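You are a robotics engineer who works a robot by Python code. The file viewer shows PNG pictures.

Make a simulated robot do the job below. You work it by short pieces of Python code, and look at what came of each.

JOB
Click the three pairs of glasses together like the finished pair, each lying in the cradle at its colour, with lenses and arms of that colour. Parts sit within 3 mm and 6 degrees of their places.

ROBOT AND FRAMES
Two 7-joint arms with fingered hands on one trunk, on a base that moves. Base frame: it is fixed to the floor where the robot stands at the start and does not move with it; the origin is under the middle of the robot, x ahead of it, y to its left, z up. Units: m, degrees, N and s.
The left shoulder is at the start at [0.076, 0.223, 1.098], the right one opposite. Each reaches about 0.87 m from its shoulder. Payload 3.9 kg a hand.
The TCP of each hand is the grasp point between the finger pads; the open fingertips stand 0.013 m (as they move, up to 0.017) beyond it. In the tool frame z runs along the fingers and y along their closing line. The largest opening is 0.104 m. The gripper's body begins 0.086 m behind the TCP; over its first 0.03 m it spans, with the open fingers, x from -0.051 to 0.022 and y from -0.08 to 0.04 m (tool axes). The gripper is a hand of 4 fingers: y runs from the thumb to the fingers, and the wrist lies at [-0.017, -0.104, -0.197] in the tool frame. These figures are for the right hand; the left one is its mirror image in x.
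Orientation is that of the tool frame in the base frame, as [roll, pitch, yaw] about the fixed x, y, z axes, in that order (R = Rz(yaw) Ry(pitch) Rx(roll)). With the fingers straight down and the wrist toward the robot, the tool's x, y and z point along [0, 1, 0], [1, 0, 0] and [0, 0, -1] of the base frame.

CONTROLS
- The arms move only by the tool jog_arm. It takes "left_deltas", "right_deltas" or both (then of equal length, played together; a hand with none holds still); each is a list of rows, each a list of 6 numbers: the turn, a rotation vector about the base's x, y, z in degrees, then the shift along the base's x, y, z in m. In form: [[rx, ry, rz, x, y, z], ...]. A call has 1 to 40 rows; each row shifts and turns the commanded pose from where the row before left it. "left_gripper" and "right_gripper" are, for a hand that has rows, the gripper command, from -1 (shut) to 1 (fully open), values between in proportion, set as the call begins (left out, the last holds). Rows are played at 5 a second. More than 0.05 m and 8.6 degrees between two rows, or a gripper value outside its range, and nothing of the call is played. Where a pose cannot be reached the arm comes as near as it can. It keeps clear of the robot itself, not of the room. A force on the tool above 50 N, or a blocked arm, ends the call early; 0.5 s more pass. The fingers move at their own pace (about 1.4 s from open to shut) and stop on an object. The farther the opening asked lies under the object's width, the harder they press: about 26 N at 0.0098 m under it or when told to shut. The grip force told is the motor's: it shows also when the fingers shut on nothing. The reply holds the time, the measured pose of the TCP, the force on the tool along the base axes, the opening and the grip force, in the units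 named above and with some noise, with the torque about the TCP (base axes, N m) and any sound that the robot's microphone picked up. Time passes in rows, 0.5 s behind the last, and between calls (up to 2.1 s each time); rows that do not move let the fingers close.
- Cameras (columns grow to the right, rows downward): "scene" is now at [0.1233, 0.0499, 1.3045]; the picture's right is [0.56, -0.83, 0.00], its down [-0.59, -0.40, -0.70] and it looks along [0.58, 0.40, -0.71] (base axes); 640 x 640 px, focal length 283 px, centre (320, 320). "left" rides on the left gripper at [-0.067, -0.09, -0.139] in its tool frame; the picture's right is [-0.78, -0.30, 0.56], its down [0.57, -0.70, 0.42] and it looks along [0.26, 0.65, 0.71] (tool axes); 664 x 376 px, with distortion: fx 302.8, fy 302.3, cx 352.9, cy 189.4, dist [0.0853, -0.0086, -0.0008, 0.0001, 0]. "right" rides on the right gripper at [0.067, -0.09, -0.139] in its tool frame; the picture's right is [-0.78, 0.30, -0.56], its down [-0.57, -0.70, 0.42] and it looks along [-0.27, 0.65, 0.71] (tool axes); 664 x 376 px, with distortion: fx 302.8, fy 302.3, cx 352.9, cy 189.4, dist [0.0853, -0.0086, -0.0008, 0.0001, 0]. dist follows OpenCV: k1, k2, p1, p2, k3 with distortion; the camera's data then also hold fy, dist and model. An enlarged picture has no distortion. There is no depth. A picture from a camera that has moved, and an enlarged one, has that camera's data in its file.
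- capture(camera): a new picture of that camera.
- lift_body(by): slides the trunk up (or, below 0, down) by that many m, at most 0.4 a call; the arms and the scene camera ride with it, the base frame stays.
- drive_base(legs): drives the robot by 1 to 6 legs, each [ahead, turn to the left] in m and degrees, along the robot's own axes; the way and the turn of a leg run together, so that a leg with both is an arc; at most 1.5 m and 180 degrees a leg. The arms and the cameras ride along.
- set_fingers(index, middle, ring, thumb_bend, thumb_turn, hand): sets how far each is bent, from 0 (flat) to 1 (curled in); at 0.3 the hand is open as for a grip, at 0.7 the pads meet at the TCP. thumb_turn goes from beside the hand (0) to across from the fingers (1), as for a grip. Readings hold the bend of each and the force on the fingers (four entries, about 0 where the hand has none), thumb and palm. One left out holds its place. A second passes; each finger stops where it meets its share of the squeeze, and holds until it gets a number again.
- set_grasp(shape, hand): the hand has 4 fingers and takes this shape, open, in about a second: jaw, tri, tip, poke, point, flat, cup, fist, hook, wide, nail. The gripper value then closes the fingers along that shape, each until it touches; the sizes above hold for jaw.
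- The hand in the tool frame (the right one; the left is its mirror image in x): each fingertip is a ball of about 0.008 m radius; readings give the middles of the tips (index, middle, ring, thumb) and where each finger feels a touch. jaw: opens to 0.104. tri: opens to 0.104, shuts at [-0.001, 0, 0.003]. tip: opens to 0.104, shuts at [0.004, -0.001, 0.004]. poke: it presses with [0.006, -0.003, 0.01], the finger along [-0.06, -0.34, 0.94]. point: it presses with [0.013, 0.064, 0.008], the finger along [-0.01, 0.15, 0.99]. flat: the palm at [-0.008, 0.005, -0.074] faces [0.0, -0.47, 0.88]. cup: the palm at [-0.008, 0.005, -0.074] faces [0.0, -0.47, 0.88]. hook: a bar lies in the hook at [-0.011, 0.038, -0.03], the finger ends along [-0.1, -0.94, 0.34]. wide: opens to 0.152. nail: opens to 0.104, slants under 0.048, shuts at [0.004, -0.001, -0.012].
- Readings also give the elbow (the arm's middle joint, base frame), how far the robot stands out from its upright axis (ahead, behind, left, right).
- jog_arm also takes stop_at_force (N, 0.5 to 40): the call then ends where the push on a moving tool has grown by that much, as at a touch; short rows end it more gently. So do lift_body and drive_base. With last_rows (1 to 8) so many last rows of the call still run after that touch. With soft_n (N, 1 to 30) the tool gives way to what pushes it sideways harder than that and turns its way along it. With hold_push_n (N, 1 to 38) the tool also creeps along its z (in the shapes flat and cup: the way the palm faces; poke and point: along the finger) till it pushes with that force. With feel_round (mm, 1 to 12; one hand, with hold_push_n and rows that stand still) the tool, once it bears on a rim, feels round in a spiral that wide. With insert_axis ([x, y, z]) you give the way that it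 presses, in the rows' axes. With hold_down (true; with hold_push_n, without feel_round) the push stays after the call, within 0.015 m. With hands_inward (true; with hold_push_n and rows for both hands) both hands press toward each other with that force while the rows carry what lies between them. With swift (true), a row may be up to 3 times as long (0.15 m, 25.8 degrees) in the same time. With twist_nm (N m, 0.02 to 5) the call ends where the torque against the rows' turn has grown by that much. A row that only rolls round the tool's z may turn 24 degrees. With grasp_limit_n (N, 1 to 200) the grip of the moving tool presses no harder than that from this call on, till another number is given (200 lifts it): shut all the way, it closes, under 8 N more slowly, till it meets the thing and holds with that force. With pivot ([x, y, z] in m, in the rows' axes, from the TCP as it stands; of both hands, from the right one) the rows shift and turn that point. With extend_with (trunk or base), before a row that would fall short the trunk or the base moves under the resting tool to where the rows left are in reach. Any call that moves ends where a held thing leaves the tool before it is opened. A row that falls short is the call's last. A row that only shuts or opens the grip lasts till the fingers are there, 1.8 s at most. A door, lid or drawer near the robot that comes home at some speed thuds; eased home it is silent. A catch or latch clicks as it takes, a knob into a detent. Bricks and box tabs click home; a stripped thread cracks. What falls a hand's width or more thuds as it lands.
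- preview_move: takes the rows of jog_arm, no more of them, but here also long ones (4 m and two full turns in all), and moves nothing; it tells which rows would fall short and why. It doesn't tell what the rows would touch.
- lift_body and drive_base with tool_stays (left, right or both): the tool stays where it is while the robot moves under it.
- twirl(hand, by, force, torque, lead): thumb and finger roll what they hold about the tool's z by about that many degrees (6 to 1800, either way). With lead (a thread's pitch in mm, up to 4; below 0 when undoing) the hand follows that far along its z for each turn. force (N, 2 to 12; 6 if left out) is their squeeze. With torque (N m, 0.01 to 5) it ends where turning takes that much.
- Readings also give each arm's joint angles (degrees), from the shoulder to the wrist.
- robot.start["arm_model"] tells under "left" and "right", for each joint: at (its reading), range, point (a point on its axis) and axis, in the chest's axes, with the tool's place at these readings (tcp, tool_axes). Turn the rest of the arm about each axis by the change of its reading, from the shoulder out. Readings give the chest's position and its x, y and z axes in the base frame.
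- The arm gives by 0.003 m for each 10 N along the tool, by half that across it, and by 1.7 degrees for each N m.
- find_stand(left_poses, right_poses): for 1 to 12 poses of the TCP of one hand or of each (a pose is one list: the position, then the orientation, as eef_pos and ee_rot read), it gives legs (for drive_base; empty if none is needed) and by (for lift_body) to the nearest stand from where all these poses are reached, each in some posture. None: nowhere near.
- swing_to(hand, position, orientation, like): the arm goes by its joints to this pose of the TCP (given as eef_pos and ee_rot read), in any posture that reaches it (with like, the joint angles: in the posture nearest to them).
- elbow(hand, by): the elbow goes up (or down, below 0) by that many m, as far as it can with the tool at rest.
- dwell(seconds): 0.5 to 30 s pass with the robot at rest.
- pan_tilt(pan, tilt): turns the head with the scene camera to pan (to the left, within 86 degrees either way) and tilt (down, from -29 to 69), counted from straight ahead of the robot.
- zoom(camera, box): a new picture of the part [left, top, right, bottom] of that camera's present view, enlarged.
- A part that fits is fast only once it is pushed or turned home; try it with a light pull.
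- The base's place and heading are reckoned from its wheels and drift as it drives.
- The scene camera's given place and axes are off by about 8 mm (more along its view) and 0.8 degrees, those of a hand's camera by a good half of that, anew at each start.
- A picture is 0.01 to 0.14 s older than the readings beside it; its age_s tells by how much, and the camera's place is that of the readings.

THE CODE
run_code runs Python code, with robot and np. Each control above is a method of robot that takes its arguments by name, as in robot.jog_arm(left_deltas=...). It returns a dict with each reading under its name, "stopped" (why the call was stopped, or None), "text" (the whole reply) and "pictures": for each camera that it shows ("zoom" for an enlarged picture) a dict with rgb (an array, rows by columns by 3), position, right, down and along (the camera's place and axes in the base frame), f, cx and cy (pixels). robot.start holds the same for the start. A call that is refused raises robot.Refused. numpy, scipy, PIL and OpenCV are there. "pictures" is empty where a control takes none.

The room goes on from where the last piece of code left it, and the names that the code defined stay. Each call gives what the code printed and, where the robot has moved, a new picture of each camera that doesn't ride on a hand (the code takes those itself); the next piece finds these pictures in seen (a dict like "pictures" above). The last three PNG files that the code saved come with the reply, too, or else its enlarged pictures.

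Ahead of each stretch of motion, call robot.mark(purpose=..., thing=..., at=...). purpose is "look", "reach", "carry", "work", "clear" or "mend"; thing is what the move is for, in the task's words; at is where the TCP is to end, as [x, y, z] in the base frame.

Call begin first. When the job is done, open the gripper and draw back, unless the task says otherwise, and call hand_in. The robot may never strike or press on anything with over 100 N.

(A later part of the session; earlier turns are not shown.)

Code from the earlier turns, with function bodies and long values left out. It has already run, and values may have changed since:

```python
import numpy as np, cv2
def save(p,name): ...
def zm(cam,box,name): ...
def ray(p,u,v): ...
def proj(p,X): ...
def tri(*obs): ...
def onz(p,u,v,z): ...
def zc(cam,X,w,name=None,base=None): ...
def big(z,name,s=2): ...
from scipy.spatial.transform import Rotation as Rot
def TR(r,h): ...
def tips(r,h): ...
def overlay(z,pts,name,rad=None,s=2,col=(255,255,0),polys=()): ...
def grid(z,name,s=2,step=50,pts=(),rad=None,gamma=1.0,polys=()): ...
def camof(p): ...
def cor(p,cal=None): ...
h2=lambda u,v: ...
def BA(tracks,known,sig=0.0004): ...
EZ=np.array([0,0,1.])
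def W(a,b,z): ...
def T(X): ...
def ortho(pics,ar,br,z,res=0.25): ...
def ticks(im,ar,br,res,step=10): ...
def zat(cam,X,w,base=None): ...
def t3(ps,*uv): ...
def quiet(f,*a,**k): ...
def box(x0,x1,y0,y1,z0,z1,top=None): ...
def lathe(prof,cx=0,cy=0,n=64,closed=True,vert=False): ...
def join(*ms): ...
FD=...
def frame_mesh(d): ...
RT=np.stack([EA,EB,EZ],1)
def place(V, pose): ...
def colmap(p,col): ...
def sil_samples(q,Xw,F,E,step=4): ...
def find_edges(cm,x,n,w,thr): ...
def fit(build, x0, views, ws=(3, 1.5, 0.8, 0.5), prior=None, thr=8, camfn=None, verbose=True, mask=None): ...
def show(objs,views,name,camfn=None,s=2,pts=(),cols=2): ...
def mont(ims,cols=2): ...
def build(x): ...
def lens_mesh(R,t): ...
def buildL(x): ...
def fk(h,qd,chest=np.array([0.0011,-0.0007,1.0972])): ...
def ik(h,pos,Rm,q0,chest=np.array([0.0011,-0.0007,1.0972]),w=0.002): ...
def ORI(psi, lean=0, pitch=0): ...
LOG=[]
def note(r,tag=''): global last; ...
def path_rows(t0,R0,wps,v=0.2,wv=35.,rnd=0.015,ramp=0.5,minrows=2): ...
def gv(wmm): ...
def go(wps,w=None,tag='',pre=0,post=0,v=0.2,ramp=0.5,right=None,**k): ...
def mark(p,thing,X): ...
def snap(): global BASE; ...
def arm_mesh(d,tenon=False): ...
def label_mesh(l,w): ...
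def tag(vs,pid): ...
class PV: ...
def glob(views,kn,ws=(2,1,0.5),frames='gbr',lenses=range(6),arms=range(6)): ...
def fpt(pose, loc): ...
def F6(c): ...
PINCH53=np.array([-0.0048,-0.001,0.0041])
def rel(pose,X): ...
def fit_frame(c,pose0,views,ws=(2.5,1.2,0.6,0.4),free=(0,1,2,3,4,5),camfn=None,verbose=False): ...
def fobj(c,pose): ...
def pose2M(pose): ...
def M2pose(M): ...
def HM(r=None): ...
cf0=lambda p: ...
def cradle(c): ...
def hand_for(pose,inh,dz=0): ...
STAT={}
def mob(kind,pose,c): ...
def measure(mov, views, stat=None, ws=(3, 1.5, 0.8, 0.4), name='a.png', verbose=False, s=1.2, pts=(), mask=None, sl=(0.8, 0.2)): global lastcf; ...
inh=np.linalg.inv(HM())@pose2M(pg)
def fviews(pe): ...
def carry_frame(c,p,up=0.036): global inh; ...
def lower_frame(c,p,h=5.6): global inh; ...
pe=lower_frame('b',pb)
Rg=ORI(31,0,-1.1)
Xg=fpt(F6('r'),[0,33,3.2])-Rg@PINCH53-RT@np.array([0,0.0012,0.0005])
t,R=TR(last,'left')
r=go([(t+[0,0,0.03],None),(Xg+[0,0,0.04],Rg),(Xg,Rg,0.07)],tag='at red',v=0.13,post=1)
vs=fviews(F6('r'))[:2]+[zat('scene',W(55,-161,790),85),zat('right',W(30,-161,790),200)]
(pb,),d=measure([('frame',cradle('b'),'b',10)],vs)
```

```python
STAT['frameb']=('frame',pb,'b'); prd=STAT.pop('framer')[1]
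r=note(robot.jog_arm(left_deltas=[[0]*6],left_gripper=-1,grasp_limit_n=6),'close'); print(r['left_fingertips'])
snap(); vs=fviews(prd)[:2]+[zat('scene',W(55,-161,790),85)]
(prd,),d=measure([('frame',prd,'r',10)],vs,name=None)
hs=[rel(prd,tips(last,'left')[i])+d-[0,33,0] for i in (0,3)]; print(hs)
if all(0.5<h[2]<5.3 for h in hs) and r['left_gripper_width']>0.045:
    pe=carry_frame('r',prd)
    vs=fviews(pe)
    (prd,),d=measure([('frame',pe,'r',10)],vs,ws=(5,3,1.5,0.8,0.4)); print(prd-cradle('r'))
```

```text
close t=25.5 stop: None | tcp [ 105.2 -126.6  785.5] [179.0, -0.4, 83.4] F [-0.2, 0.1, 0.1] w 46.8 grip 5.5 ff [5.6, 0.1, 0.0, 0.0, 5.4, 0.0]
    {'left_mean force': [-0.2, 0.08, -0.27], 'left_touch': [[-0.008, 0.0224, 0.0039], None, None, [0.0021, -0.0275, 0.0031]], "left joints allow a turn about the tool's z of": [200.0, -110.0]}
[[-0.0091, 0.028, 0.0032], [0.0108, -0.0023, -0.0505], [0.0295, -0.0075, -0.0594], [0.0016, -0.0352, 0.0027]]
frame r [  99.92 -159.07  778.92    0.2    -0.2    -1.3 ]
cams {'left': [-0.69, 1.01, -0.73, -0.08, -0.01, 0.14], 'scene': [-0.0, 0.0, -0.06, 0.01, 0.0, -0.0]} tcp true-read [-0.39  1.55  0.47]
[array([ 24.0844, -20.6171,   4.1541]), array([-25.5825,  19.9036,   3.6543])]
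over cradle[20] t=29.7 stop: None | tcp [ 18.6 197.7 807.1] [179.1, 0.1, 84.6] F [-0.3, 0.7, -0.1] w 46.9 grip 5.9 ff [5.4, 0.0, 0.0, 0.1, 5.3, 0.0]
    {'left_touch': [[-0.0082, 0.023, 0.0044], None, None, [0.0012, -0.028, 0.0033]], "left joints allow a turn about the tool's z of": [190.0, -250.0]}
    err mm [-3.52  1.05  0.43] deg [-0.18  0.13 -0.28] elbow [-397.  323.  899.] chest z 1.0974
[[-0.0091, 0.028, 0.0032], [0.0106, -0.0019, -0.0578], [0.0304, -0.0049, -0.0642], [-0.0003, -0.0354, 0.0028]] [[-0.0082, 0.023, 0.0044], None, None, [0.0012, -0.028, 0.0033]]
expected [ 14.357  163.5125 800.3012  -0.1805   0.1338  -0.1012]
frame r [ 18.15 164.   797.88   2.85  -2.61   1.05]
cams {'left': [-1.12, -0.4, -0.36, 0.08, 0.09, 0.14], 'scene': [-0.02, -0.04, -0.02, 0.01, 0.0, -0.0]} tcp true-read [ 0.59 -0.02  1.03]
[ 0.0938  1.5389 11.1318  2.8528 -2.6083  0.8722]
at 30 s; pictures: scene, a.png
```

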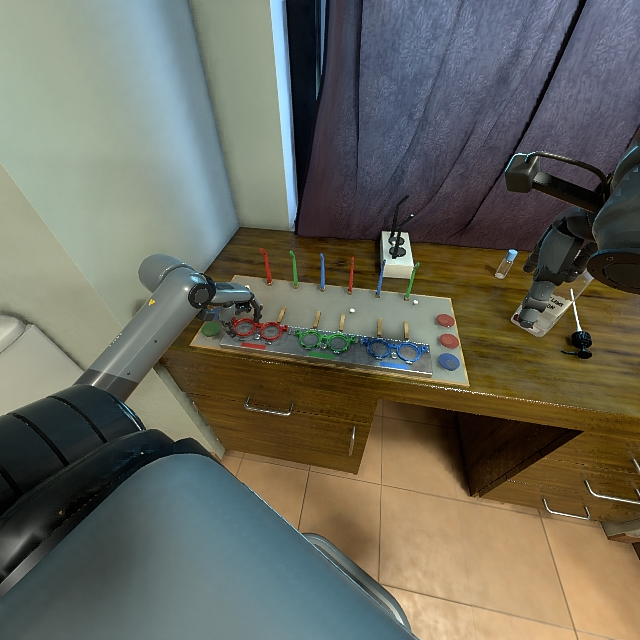

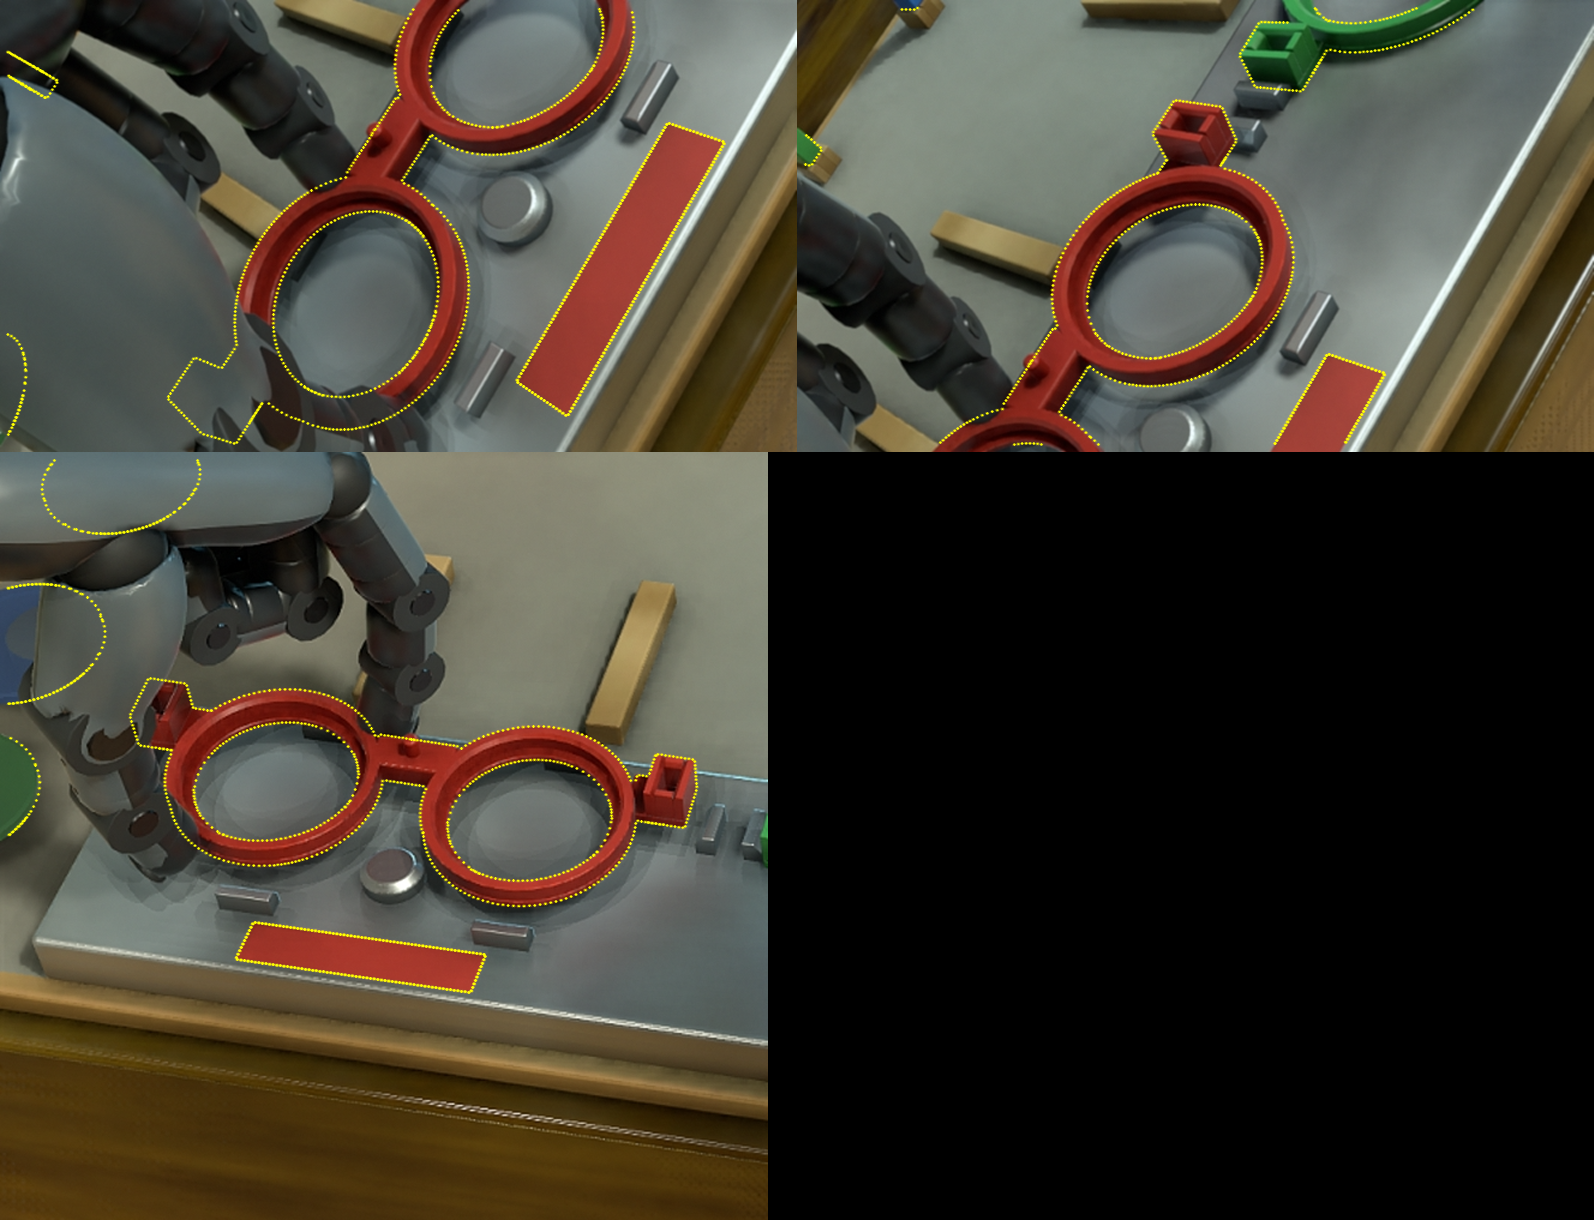

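```python
CMD=list(TR(last,'left')); TRK=[]
def jog(rows,tag='',**k):
    r=robot.jog_arm(left_deltas=rows,**k)
    for x in rows: CMD[0]=CMD[0]+np.array(x[3:]); CMD[1]=Rot.from_rotvec(np.radians(x[:3])).as_matrix()@CMD[1]
    note(r,tag+'[%d]'%len(rows)); t,R=TR(r,'left'); e=T(t)-T(CMD[0]); TRK.append((tag,rows,CMD[0].copy(),CMD[1].copy(),len(LOG)-1))
    print('    meas-cmd',np.round(e,2))
    if r['stopped']: CMD[0],CMD[1]=t,R
    return r
def go(wps,w=None,tag='',pre=0,post=0,v=0.2,ramp=0.5,right=None,**k):
    t,R=TR(last,'left'); rows=[[0.]*6]*pre+path_rows(t,R,wps,v=v,ramp=ramp)+[[0.]*6]*post
    if w is not None: k['left_gripper']=gv(w)
    if right is not None:
        rr=path_rows(*TR(last,'right'),right,v=0.12); n=max(len(rr),len(rows)); rows+=[[0.]*6]*(n-len(rows)); k['right_deltas']=rr+[[0.]*6]*(n-len(rr))
    r=jog(rows,tag,**k)
    t,R=TR(r,'left'); Rw=[x[1] for x in wps if x[1] is not None]
    print('    err mm',np.round(T(t)-T(wps[-1][0]),2),'deg',np.round(RT.T@np.degrees(Rot.from_matrix(R@Rw[-1].T).as_rotvec()),2) if Rw else '','elbow',np.round(T(r['left_elbow'])),'chest z',r['chest position'][2])
    return r
pe=lower_frame('r',prd,5.2)
vs=fviews(pe)
(prd,),d=measure([('frame',pe,'r',10)],vs); print(prd-cradle('r'))
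```

```text
lower[4] t=30.8 stop: None | tcp [ 19.7 195.  800. ] [179.8, 3.8, 83.7] F [-0.4, 0.2, -0.1] w 46.9 grip 6.1 ff [5.4, 0.1, 0.0, 0.0, 5.2, 0.1]
    {'left_touch': [[-0.0089, 0.0227, 0.0047], None, None, [0.0012, -0.0283, 0.0029]], "left joints allow a turn about the tool's z of": [190.0, -90.0]}
    meas-cmd [ 0.26 -1.55  0.58]
    err mm [ 0.26 -1.55  0.58] deg [ 0.03 -0.11  0.02] elbow [-388.  321.  897.] chest z 1.0974
[[-0.0091, 0.028, 0.0032], [0.0106, -0.0019, -0.0578], [0.0304, -0.0049, -0.0642], [-0.0003, -0.0354, 0.0028]] [[-0.0089, 0.0227, 0.0047], None, None, [0.0012, -0.0283, 0.0029]]
frame r [ 18.06 162.53 792.43   0.07  -0.21   0.22]
cams {'left': [-0.0, 0.54, -0.13, -0.01, 0.05, 0.07], 'scene': [-0.02, 0.0, -0.01, -0.0, 0.0, 0.0]} tcp true-read [-0.37  0.43 -0.23]
[-0.0003  0.0683  5.6805  0.0716 -0.205   0.0407]
at 31 s; pictures: scene, a.png
```

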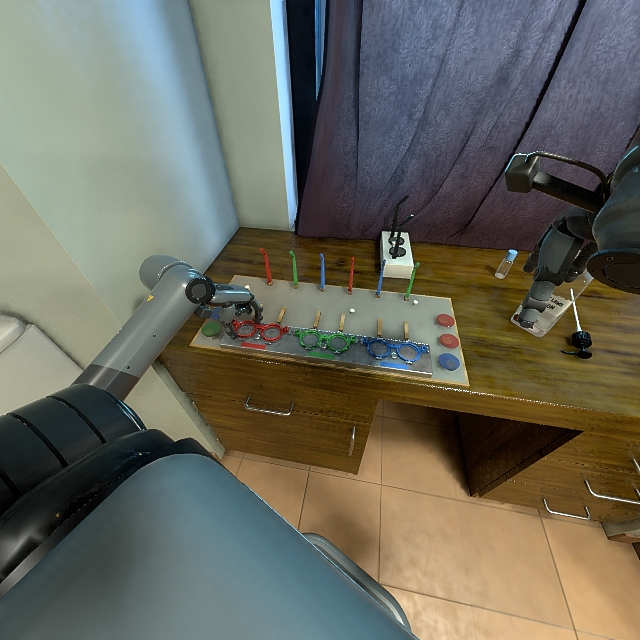

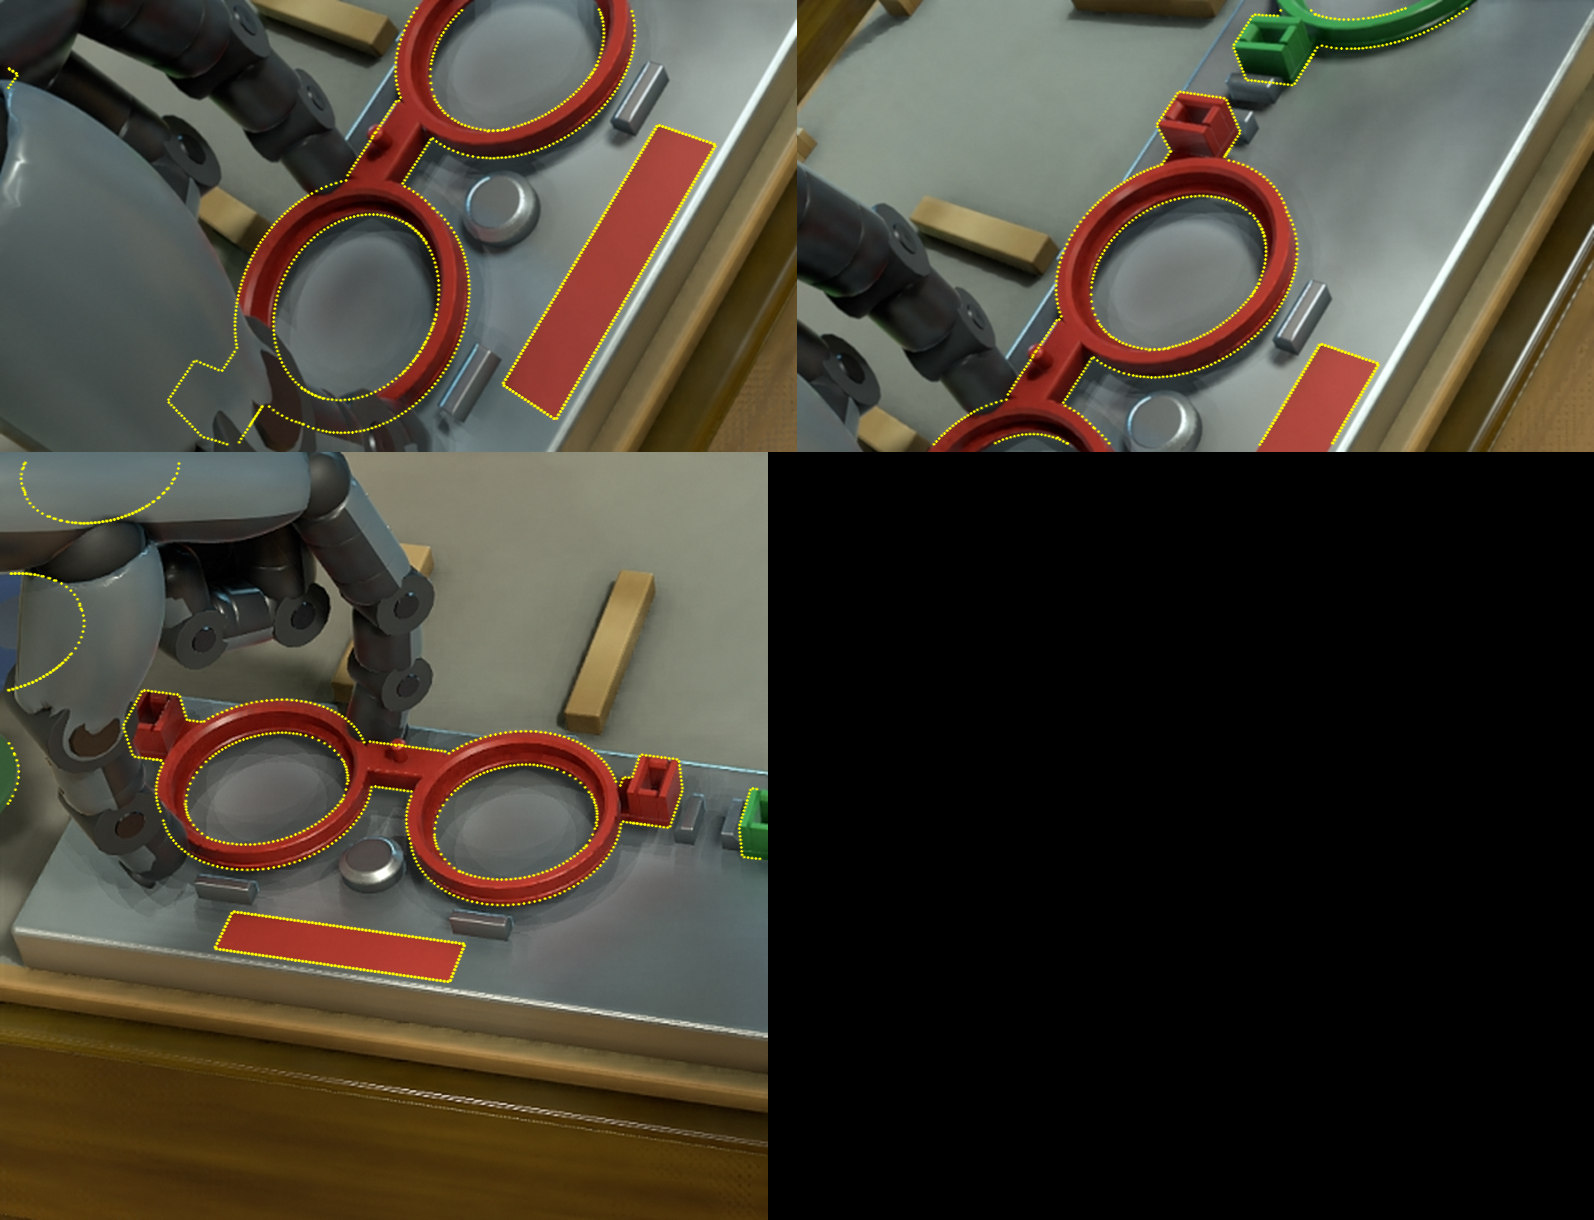

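```python
t,R=TR(last,'left'); mark('clear','red frame',t+[0,0,0.03])
r=jog([[0]*6,[0]*6],'release',left_gripper=gv(55))
PINCHL=np.array([-0.0040,-0.002,0.0038]); LNAME={'r':'red','g':'green','b':'blue'}
def lens_pose(i,psi):
    Rg=ORI(psi,0,-1.2); p=STAT['lens%d'%i][1]; return W(p[0],p[1],p[2]+1.8-0.5)-Rg@PINCHL,Rg
Xg,Rg=lens_pose(5,22); t,R=TR(last,'left'); mark('reach','green lens',Xg)
r=go([(t+[0,0,0.028],None),(Xg+[0,0,0.038],Rg),(Xg+[0,0,0.0005],Rg,0.05)],tag='at lens',v=0.12,post=1)
print(r['left_fingertips']); snap()
def lviews(p): X=fpt(p,[0,0,0]); return [zat('left',X,260),zat('left',X+np.array([0,0,0.03])+0.06*TR(last,'left')[1]@np.array([-1,0,0]),420),zat('scene',X,60)]
pl5=STAT['lens5'][1]; vs=lviews(pl5)+[zat('scene',W(15,161,790),80)]
(prd,),d=measure([('frame',cradle('r'),'r',10)],vs,pts=tips(last,'left')[[0,3]]); print(prd-cradle('r'))
for i in (0,3): print(rel(pl5,tips(last,'left')[i])+d)
```

```text
release[2] t=32.3 stop: None | tcp [ 20.1 195.1 799.5] [179.8, 3.7, 83.7] F [-0.7, 0.2, 0.0] w 56.1 grip 0.1 ff [0.1, 0.0, 0.0, 0.0, 0.0, 0.0]
    {'left_mean force': [0.22, 0.16, -0.15], "left joints allow a turn about the tool's z of": [190.0, -90.0]}
    meas-cmd [ 0.65 -1.4   0.08]
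at lens[13] t=35.0 stop: None | tcp [ 17.4 291.8 784.8] [178.9, 0.4, 92.5] F [1.1, 0.1, -0.7] w 56.1 grip 0.1 ff [0.0, 0.0, 0.1, 0.0, 0.1, 0.1]
    {"left joints allow a turn about the tool's z of": [180.0, -240.0]}
    meas-cmd [ 1.8  -1.04 -1.28]
    err mm [ 1.15  0.36 -1.36] deg [-0.33  0.24  0.2 ] elbow [-416.  320.  899.] chest z 1.0985
[[-0.0095, 0.0337, 0.0038], [0.0109, -0.0042, -0.0464], [0.0301, -0.0066, -0.0543], [-0.0002, -0.0373, 0.0025]]
frame r [ 18.51 162.76 787.17  -0.07  -0.19   0.19]
cams {'left': [-0.2, -0.76, -0.6, 0.04, -0.1, 0.14], 'scene': [-0.03, -0.04, 0.0, -0.0, 0.0, -0.01]} tcp true-read [ 0.29 -0.33  1.12]
[ 0.4538  0.2964  0.4159 -0.0701 -0.1887  0.0063]
[ 32.5343 -18.3608   2.3193]
[-29.9458  16.645    2.1911]
at 35 s; pictures: scene, a.png
```

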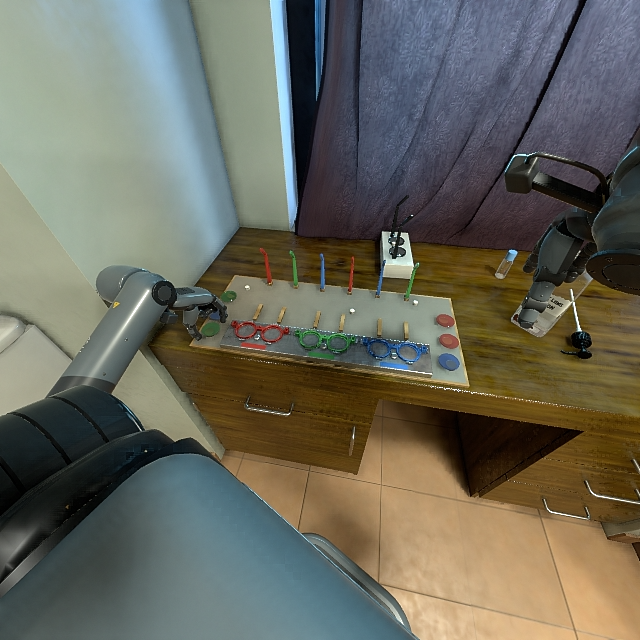

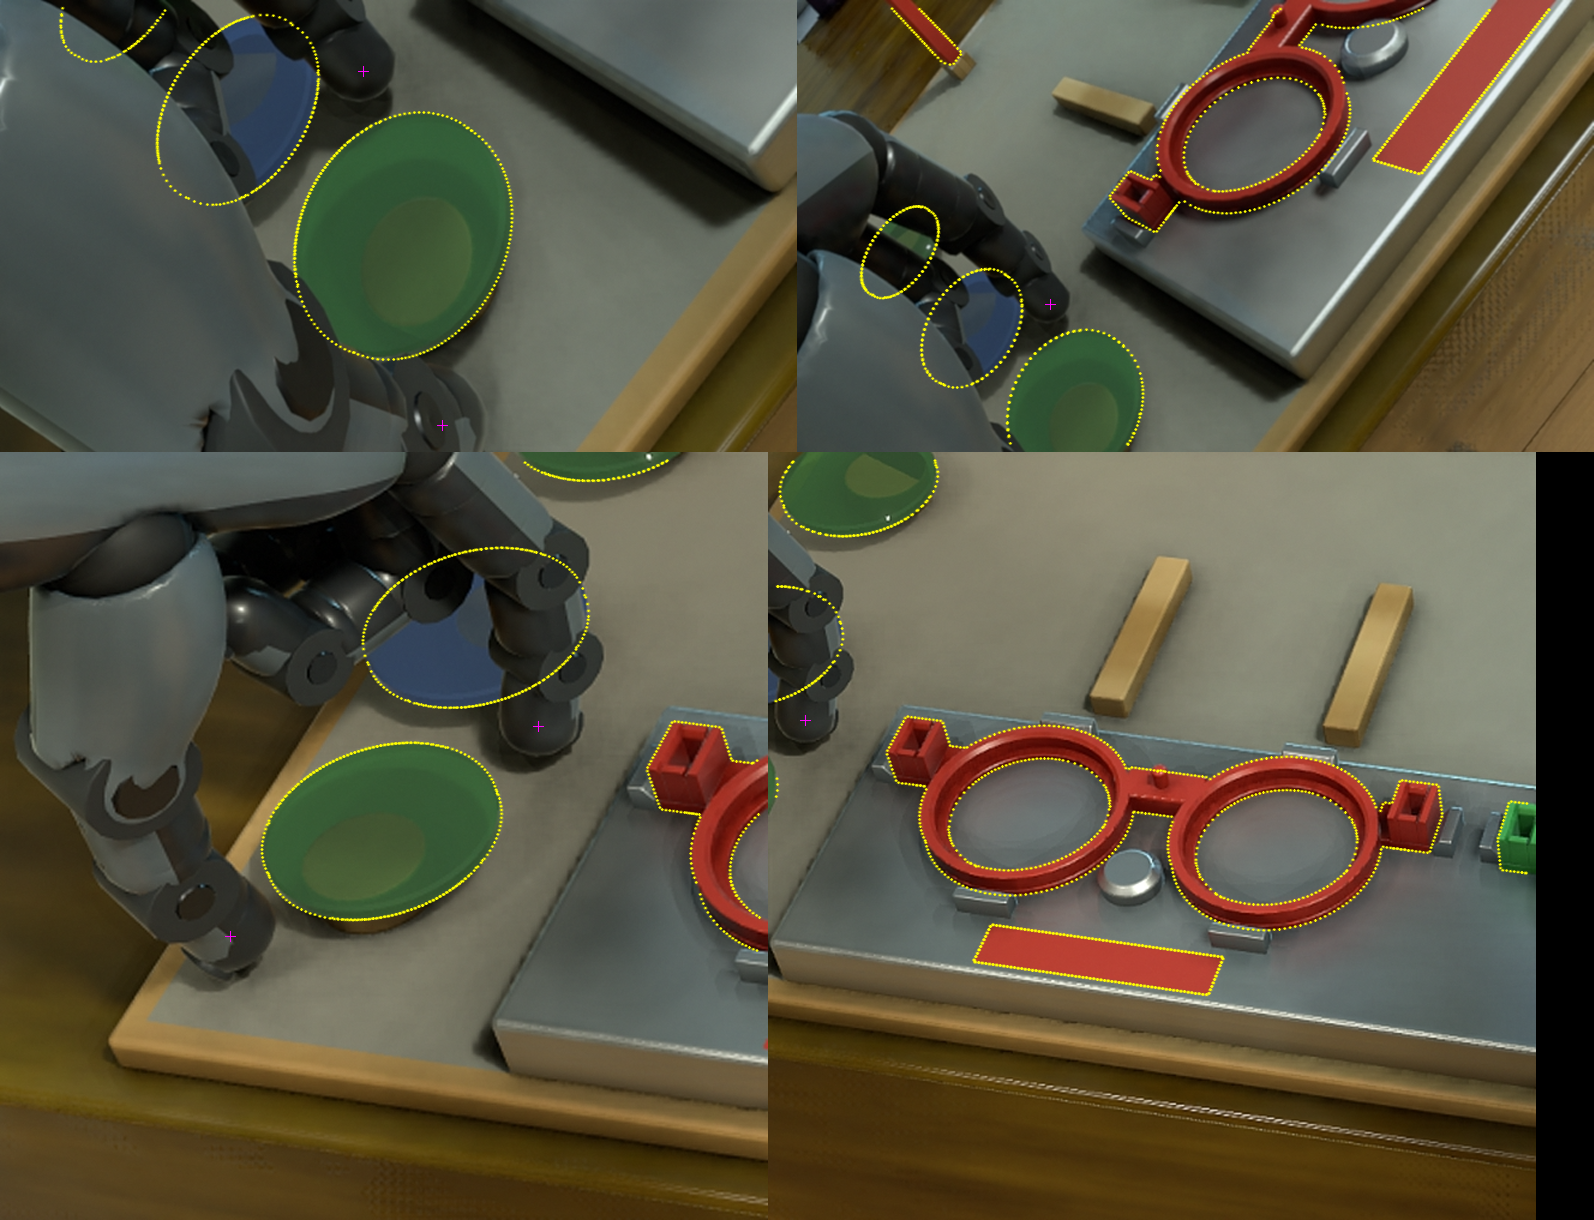

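```python
STAT['framer']=('frame',prd,'r'); pL=STAT.pop('lens5')[1]
r=jog([[0,0,0,0,0,-0.0006]]+[[0]*6]*4,'close',left_gripper=-1,grasp_limit_n=4); print(r['left_fingertips'])
snap(); vs=lviews(pL); LS=[10,10,10,10,10,0.01]
(pL,),d=measure([('lens',pL,'g',LS)],vs)
for i in (0,3): print(rel(pL,tips(last,'left')[i])+d)
```

```text
close[5] t=37.0 stop: None | tcp [ 17.6 291.9 784.6] [178.9, 0.4, 92.5] F [0.0, -0.4, -0.5] w 40.6 grip 4.5 ff [3.7, 0.0, 0.0, 0.0, 3.7, 0.1]
    {'left_mean force': [0.0, -0.06, -0.2], 'left_touch': [[-0.0087, 0.0199, 0.0041], None, None, [0.0001, -0.0243, 0.0032]], "left joints allow a turn about the tool's z of": [180.0, -240.0]}
    meas-cmd [ 1.97 -0.9  -0.88]
[[-0.0093, 0.0244, 0.0039], [0.0104, -0.003, -0.0537], [0.0299, -0.0058, -0.0601], [-0.0004, -0.0314, 0.0034]]
lens g [ 13.85 288.07 781.02   0.59   0.11  -0.  ]
cams {'left': [-0.35, -0.88, -0.62, 0.01, -0.08, 0.16], 'scene': [-0.02, -0.04, 0.01, 0.0, -0.0, 0.0]} tcp true-read [ 0.33 -0.31  1.21]
[ 23.326  -14.1922   1.6181]
[-25.178   14.7805   0.5927]
at 37 s; pictures: scene, a.png
```

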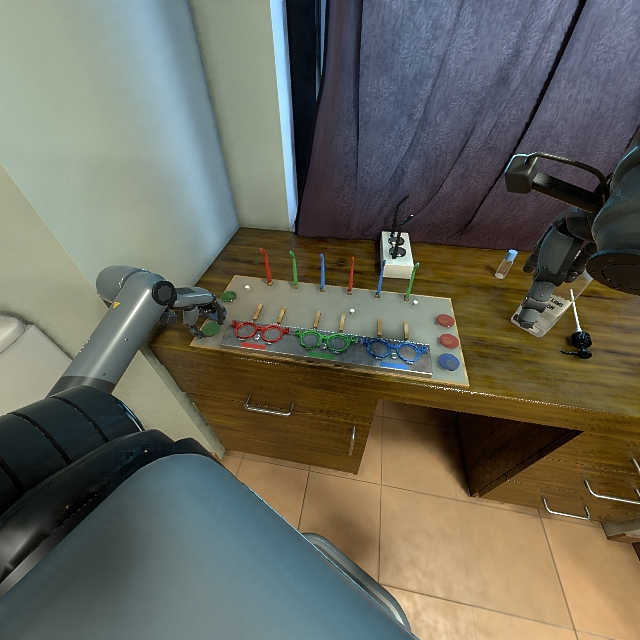

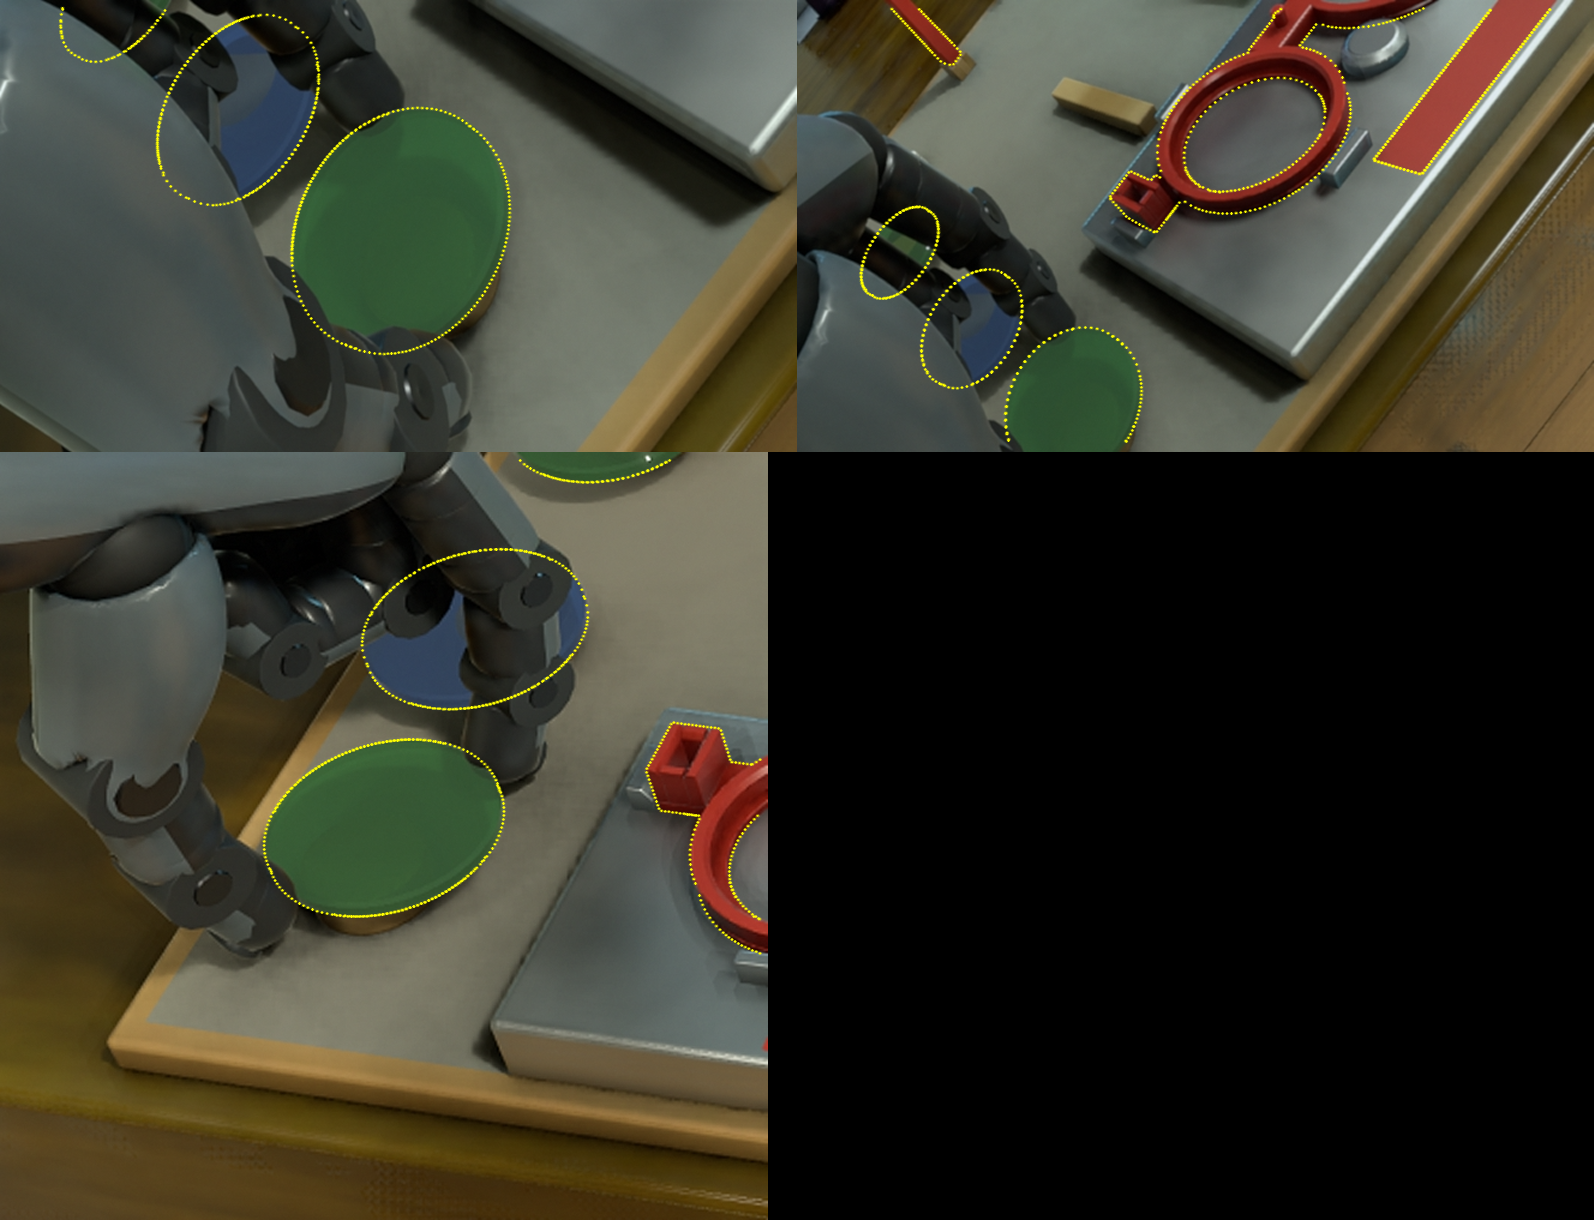

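```python
def rimpose(c,s,h):
    f=STAT['frame'+c][1]; p=T(fpt(f,[0,s*FD['c'],0])); return np.array([p[0],p[1],787.1+h,0,0,0])
def hand_for_lens(tp,inh,psi=None):
    # keep the lens level; yaw is free
    Mh=HM(); Ml=Mh@inh; n=Ml[:3,2]; ax=np.cross(n,EZ); Rl=Rot.from_rotvec(ax).as_matrix(); Rm=Rl@Mh[:3,:3]
    if psi is not None:
        y=RT.T@Rm[:,1]; cur=np.degrees(np.arctan2(-y[1],y[0])); Rm=Rot.from_euler('z',cur-psi,degrees=True).as_matrix()@Rm
    return W(*tp[:3])-Rm@inh[:3,3],Rm
def carry_lens(c,s,p,psi=None,up=0.036,h=16.5,via=None):
    global inh
    inh=np.linalg.inv(HM())@pose2M(p-np.r_[d,0,0,0])
    X,Rm=hand_for_lens(rimpose(c,s,h),inh,psi); t,R=TR(last,'left'); X=X-RT@np.array([0,0.7,0.7])/1000
    mark('carry',LNAME[c]+' lens',X-[0,0,0.003])
    r=go([(t+[0,0,up],None,0.08),(X+[0,0,0.014],Rm),(X,Rm,0.04)],tag='over rim',v=0.17,post=1)
    print(r['left_fingertips'],r.get('left_touch')); snap(); pe=M2pose(HM()@inh); print('expected',pe); return pe
def rviews(p):
    X=fpt(p,[0,0,-5]); return [zat('left',X,260),zat('left',X+0.03*TR(last,'left')[1]@np.array([-1,0,0]),480),zat('scene',X,70)]
pe=carry_lens('g',1,pL,22)
vs=rviews(pe)
(pL,),d=measure([('lens',pe,'g',LS)],vs,verbose=True); print(pL-rimpose('g',1,0))
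```

```text
over rim[15] t=40.3 stop: None | tcp [ 19.9  36.5 807.3] [178.7, 0.7, 92.0] F [-0.2, -0.1, -0.6] w 40.6 grip 4.2 ff [3.5, 0.0, 0.0, 0.1, 3.6, 0.0]
    {'left_touch': [[-0.0088, 0.0196, 0.0035], None, None, [-0.0005, -0.0245, 0.0038]], "left joints allow a turn about the tool's z of": [230.0, -90.0]}
    meas-cmd [ 0.89 -1.12 -1.25]
    err mm [-1.09 -0.22 -0.37] deg [ 0.24  0.03 -0.28] elbow [-337.  281.  862.] chest z 1.0985
[[-0.0093, 0.0244, 0.0039], [0.0104, -0.003, -0.0537], [0.0299, -0.0058, -0.0601], [-0.0004, -0.0314, 0.0034]] [[-0.0088, 0.0196, 0.0035], None, None, [-0.0005, -0.0245, 0.0038]]
expected [ 15.7688  32.9135 802.5201   0.2411   0.034   -0.4985]
  view 0 left obj 0 n 73/168 med|r| 0.02 mean -0.00
  view 0 left obj 2 n 235/300 med|r| 0.02 mean 0.01
  view 0 left obj 15 n 104/425 med|r| 0.04 mean 0.03
  view 1 left obj 0 n 34/95 med|r| 0.05 mean 0.01
  view 1 left obj 2 n 156/196 med|r| 0.04 mean 0.03
  view 1 left obj 8 n 9/76 med|r| 0.27 mean -0.09
  view 1 left obj 10 n 4/7 med|r| 0.09 mean 0.09
  view 1 left obj 15 n 142/364 med|r| 0.07 mean 0.04
  view 1 left obj 17 n 19/66 med|r| 0.07 mean 0.04
  view 2 scene obj 0 n 52/135 med|r| 0.03 mean 0.00
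  view 2 scene obj 2 n 207/274 med|r| 0.03 mean -0.01
  view 2 scene obj 15 n 156/415 med|r| 0.04 mean 0.02
lens g [ 16.27  32.92 802.76   0.04   0.06  -0.5 ]
cams {'left': [-0.52, -0.05, -0.74, -0.16, 0.08, 0.17], 'scene': [-0.01, -0.02, 0.02, 0.0, -0.0, -0.0]} tcp true-read [-0.55  0.56  0.61]
[-0.6028 -0.8703 15.6569  0.0432  0.0639 -0.4985]
at 40 s; pictures: scene, a.png
```

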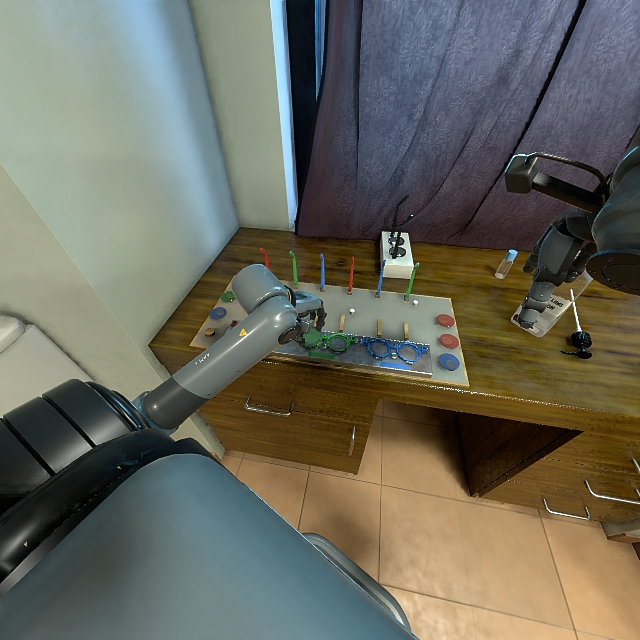

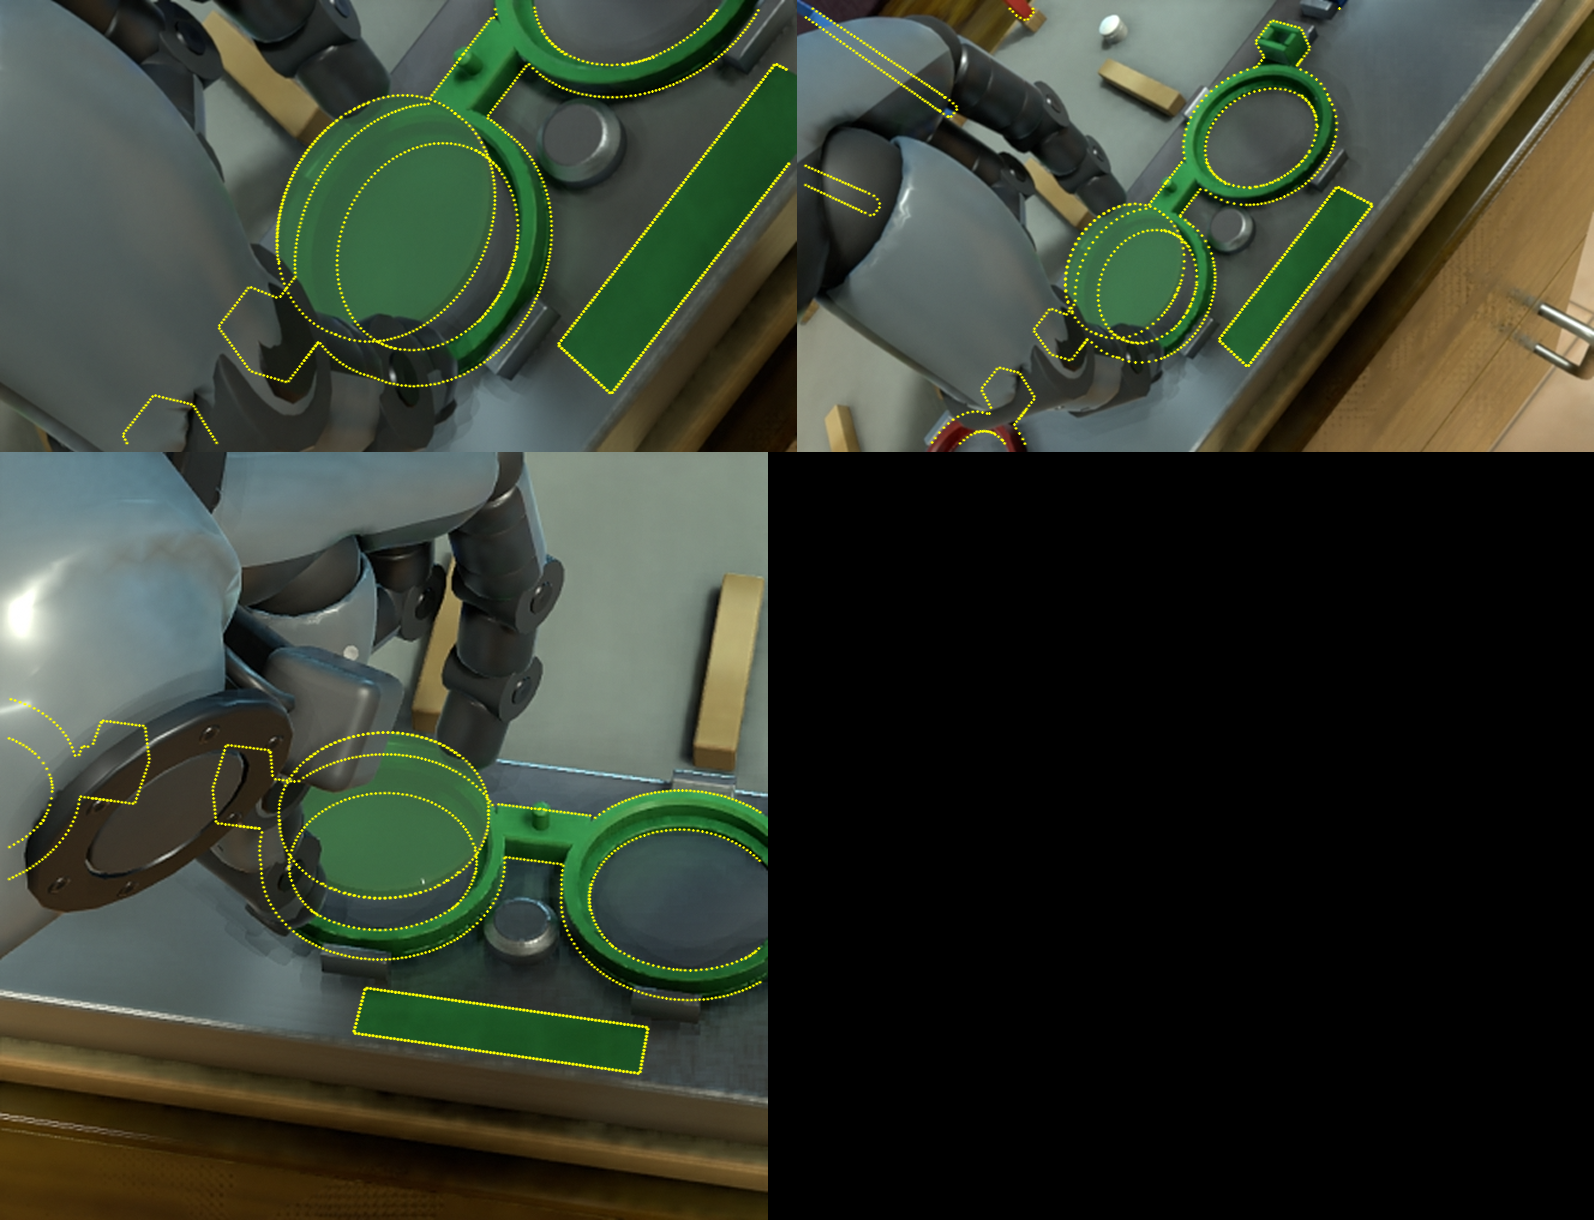

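```python
def shift(dv,n=2,tag='shift',post=0,**k):
    v=RT@np.array(dv,float)/1000/n
    return jog([[0,0,0,*map(float,v)] for _ in range(n)]+[[0.]*6]*post,tag,**k)
inh=np.linalg.inv(HM())@pose2M(pL)
r=shift((rimpose('g',1,12.3)-pL)[:3],2,'lower',stop_at_force=2.0)
snap(); pe=M2pose(HM()@inh); vs=rviews(pe)
(pL,),d=measure([('lens',pe,'g',LS)],vs); print(pL-rimpose('g',1,0),r['left_fingertips'])
```

```text
lower[2] t=41.0 stop: None | tcp [ 21.   36.5 804.9] [178.6, 0.7, 92.0] F [-0.2, 0.0, 0.0] w 40.6 grip 4.2 ff [3.6, 0.0, 0.1, 0.1, 3.6, 0.1]
    {'left_touch': [[-0.0087, 0.0191, 0.0046], None, None, [-0.0003, -0.0242, 0.0031]], "left joints allow a turn about the tool's z of": [230.0, -90.0]}
    meas-cmd [ 1.4  -1.94 -0.29]
lens g [ 20.85  33.28 795.51   5.14   0.19  -0.5 ]
cams {'left': [-1.27, -0.62, 0.26, 0.03, 0.09, 0.08], 'scene': [-0.01, 0.0, -0.02, 0.0, -0.0, -0.0]} tcp true-read [1.09 0.1  0.7 ]
[ 3.9777 -0.5134  8.407   5.1412  0.1915 -0.4973] [[-0.0093, 0.0244, 0.0039], [0.0104, -0.003, -0.0537], [0.0299, -0.0058, -0.0601], [-0.0004, -0.0314, 0.0034]]
at 41 s; pictures: scene, a.png
```

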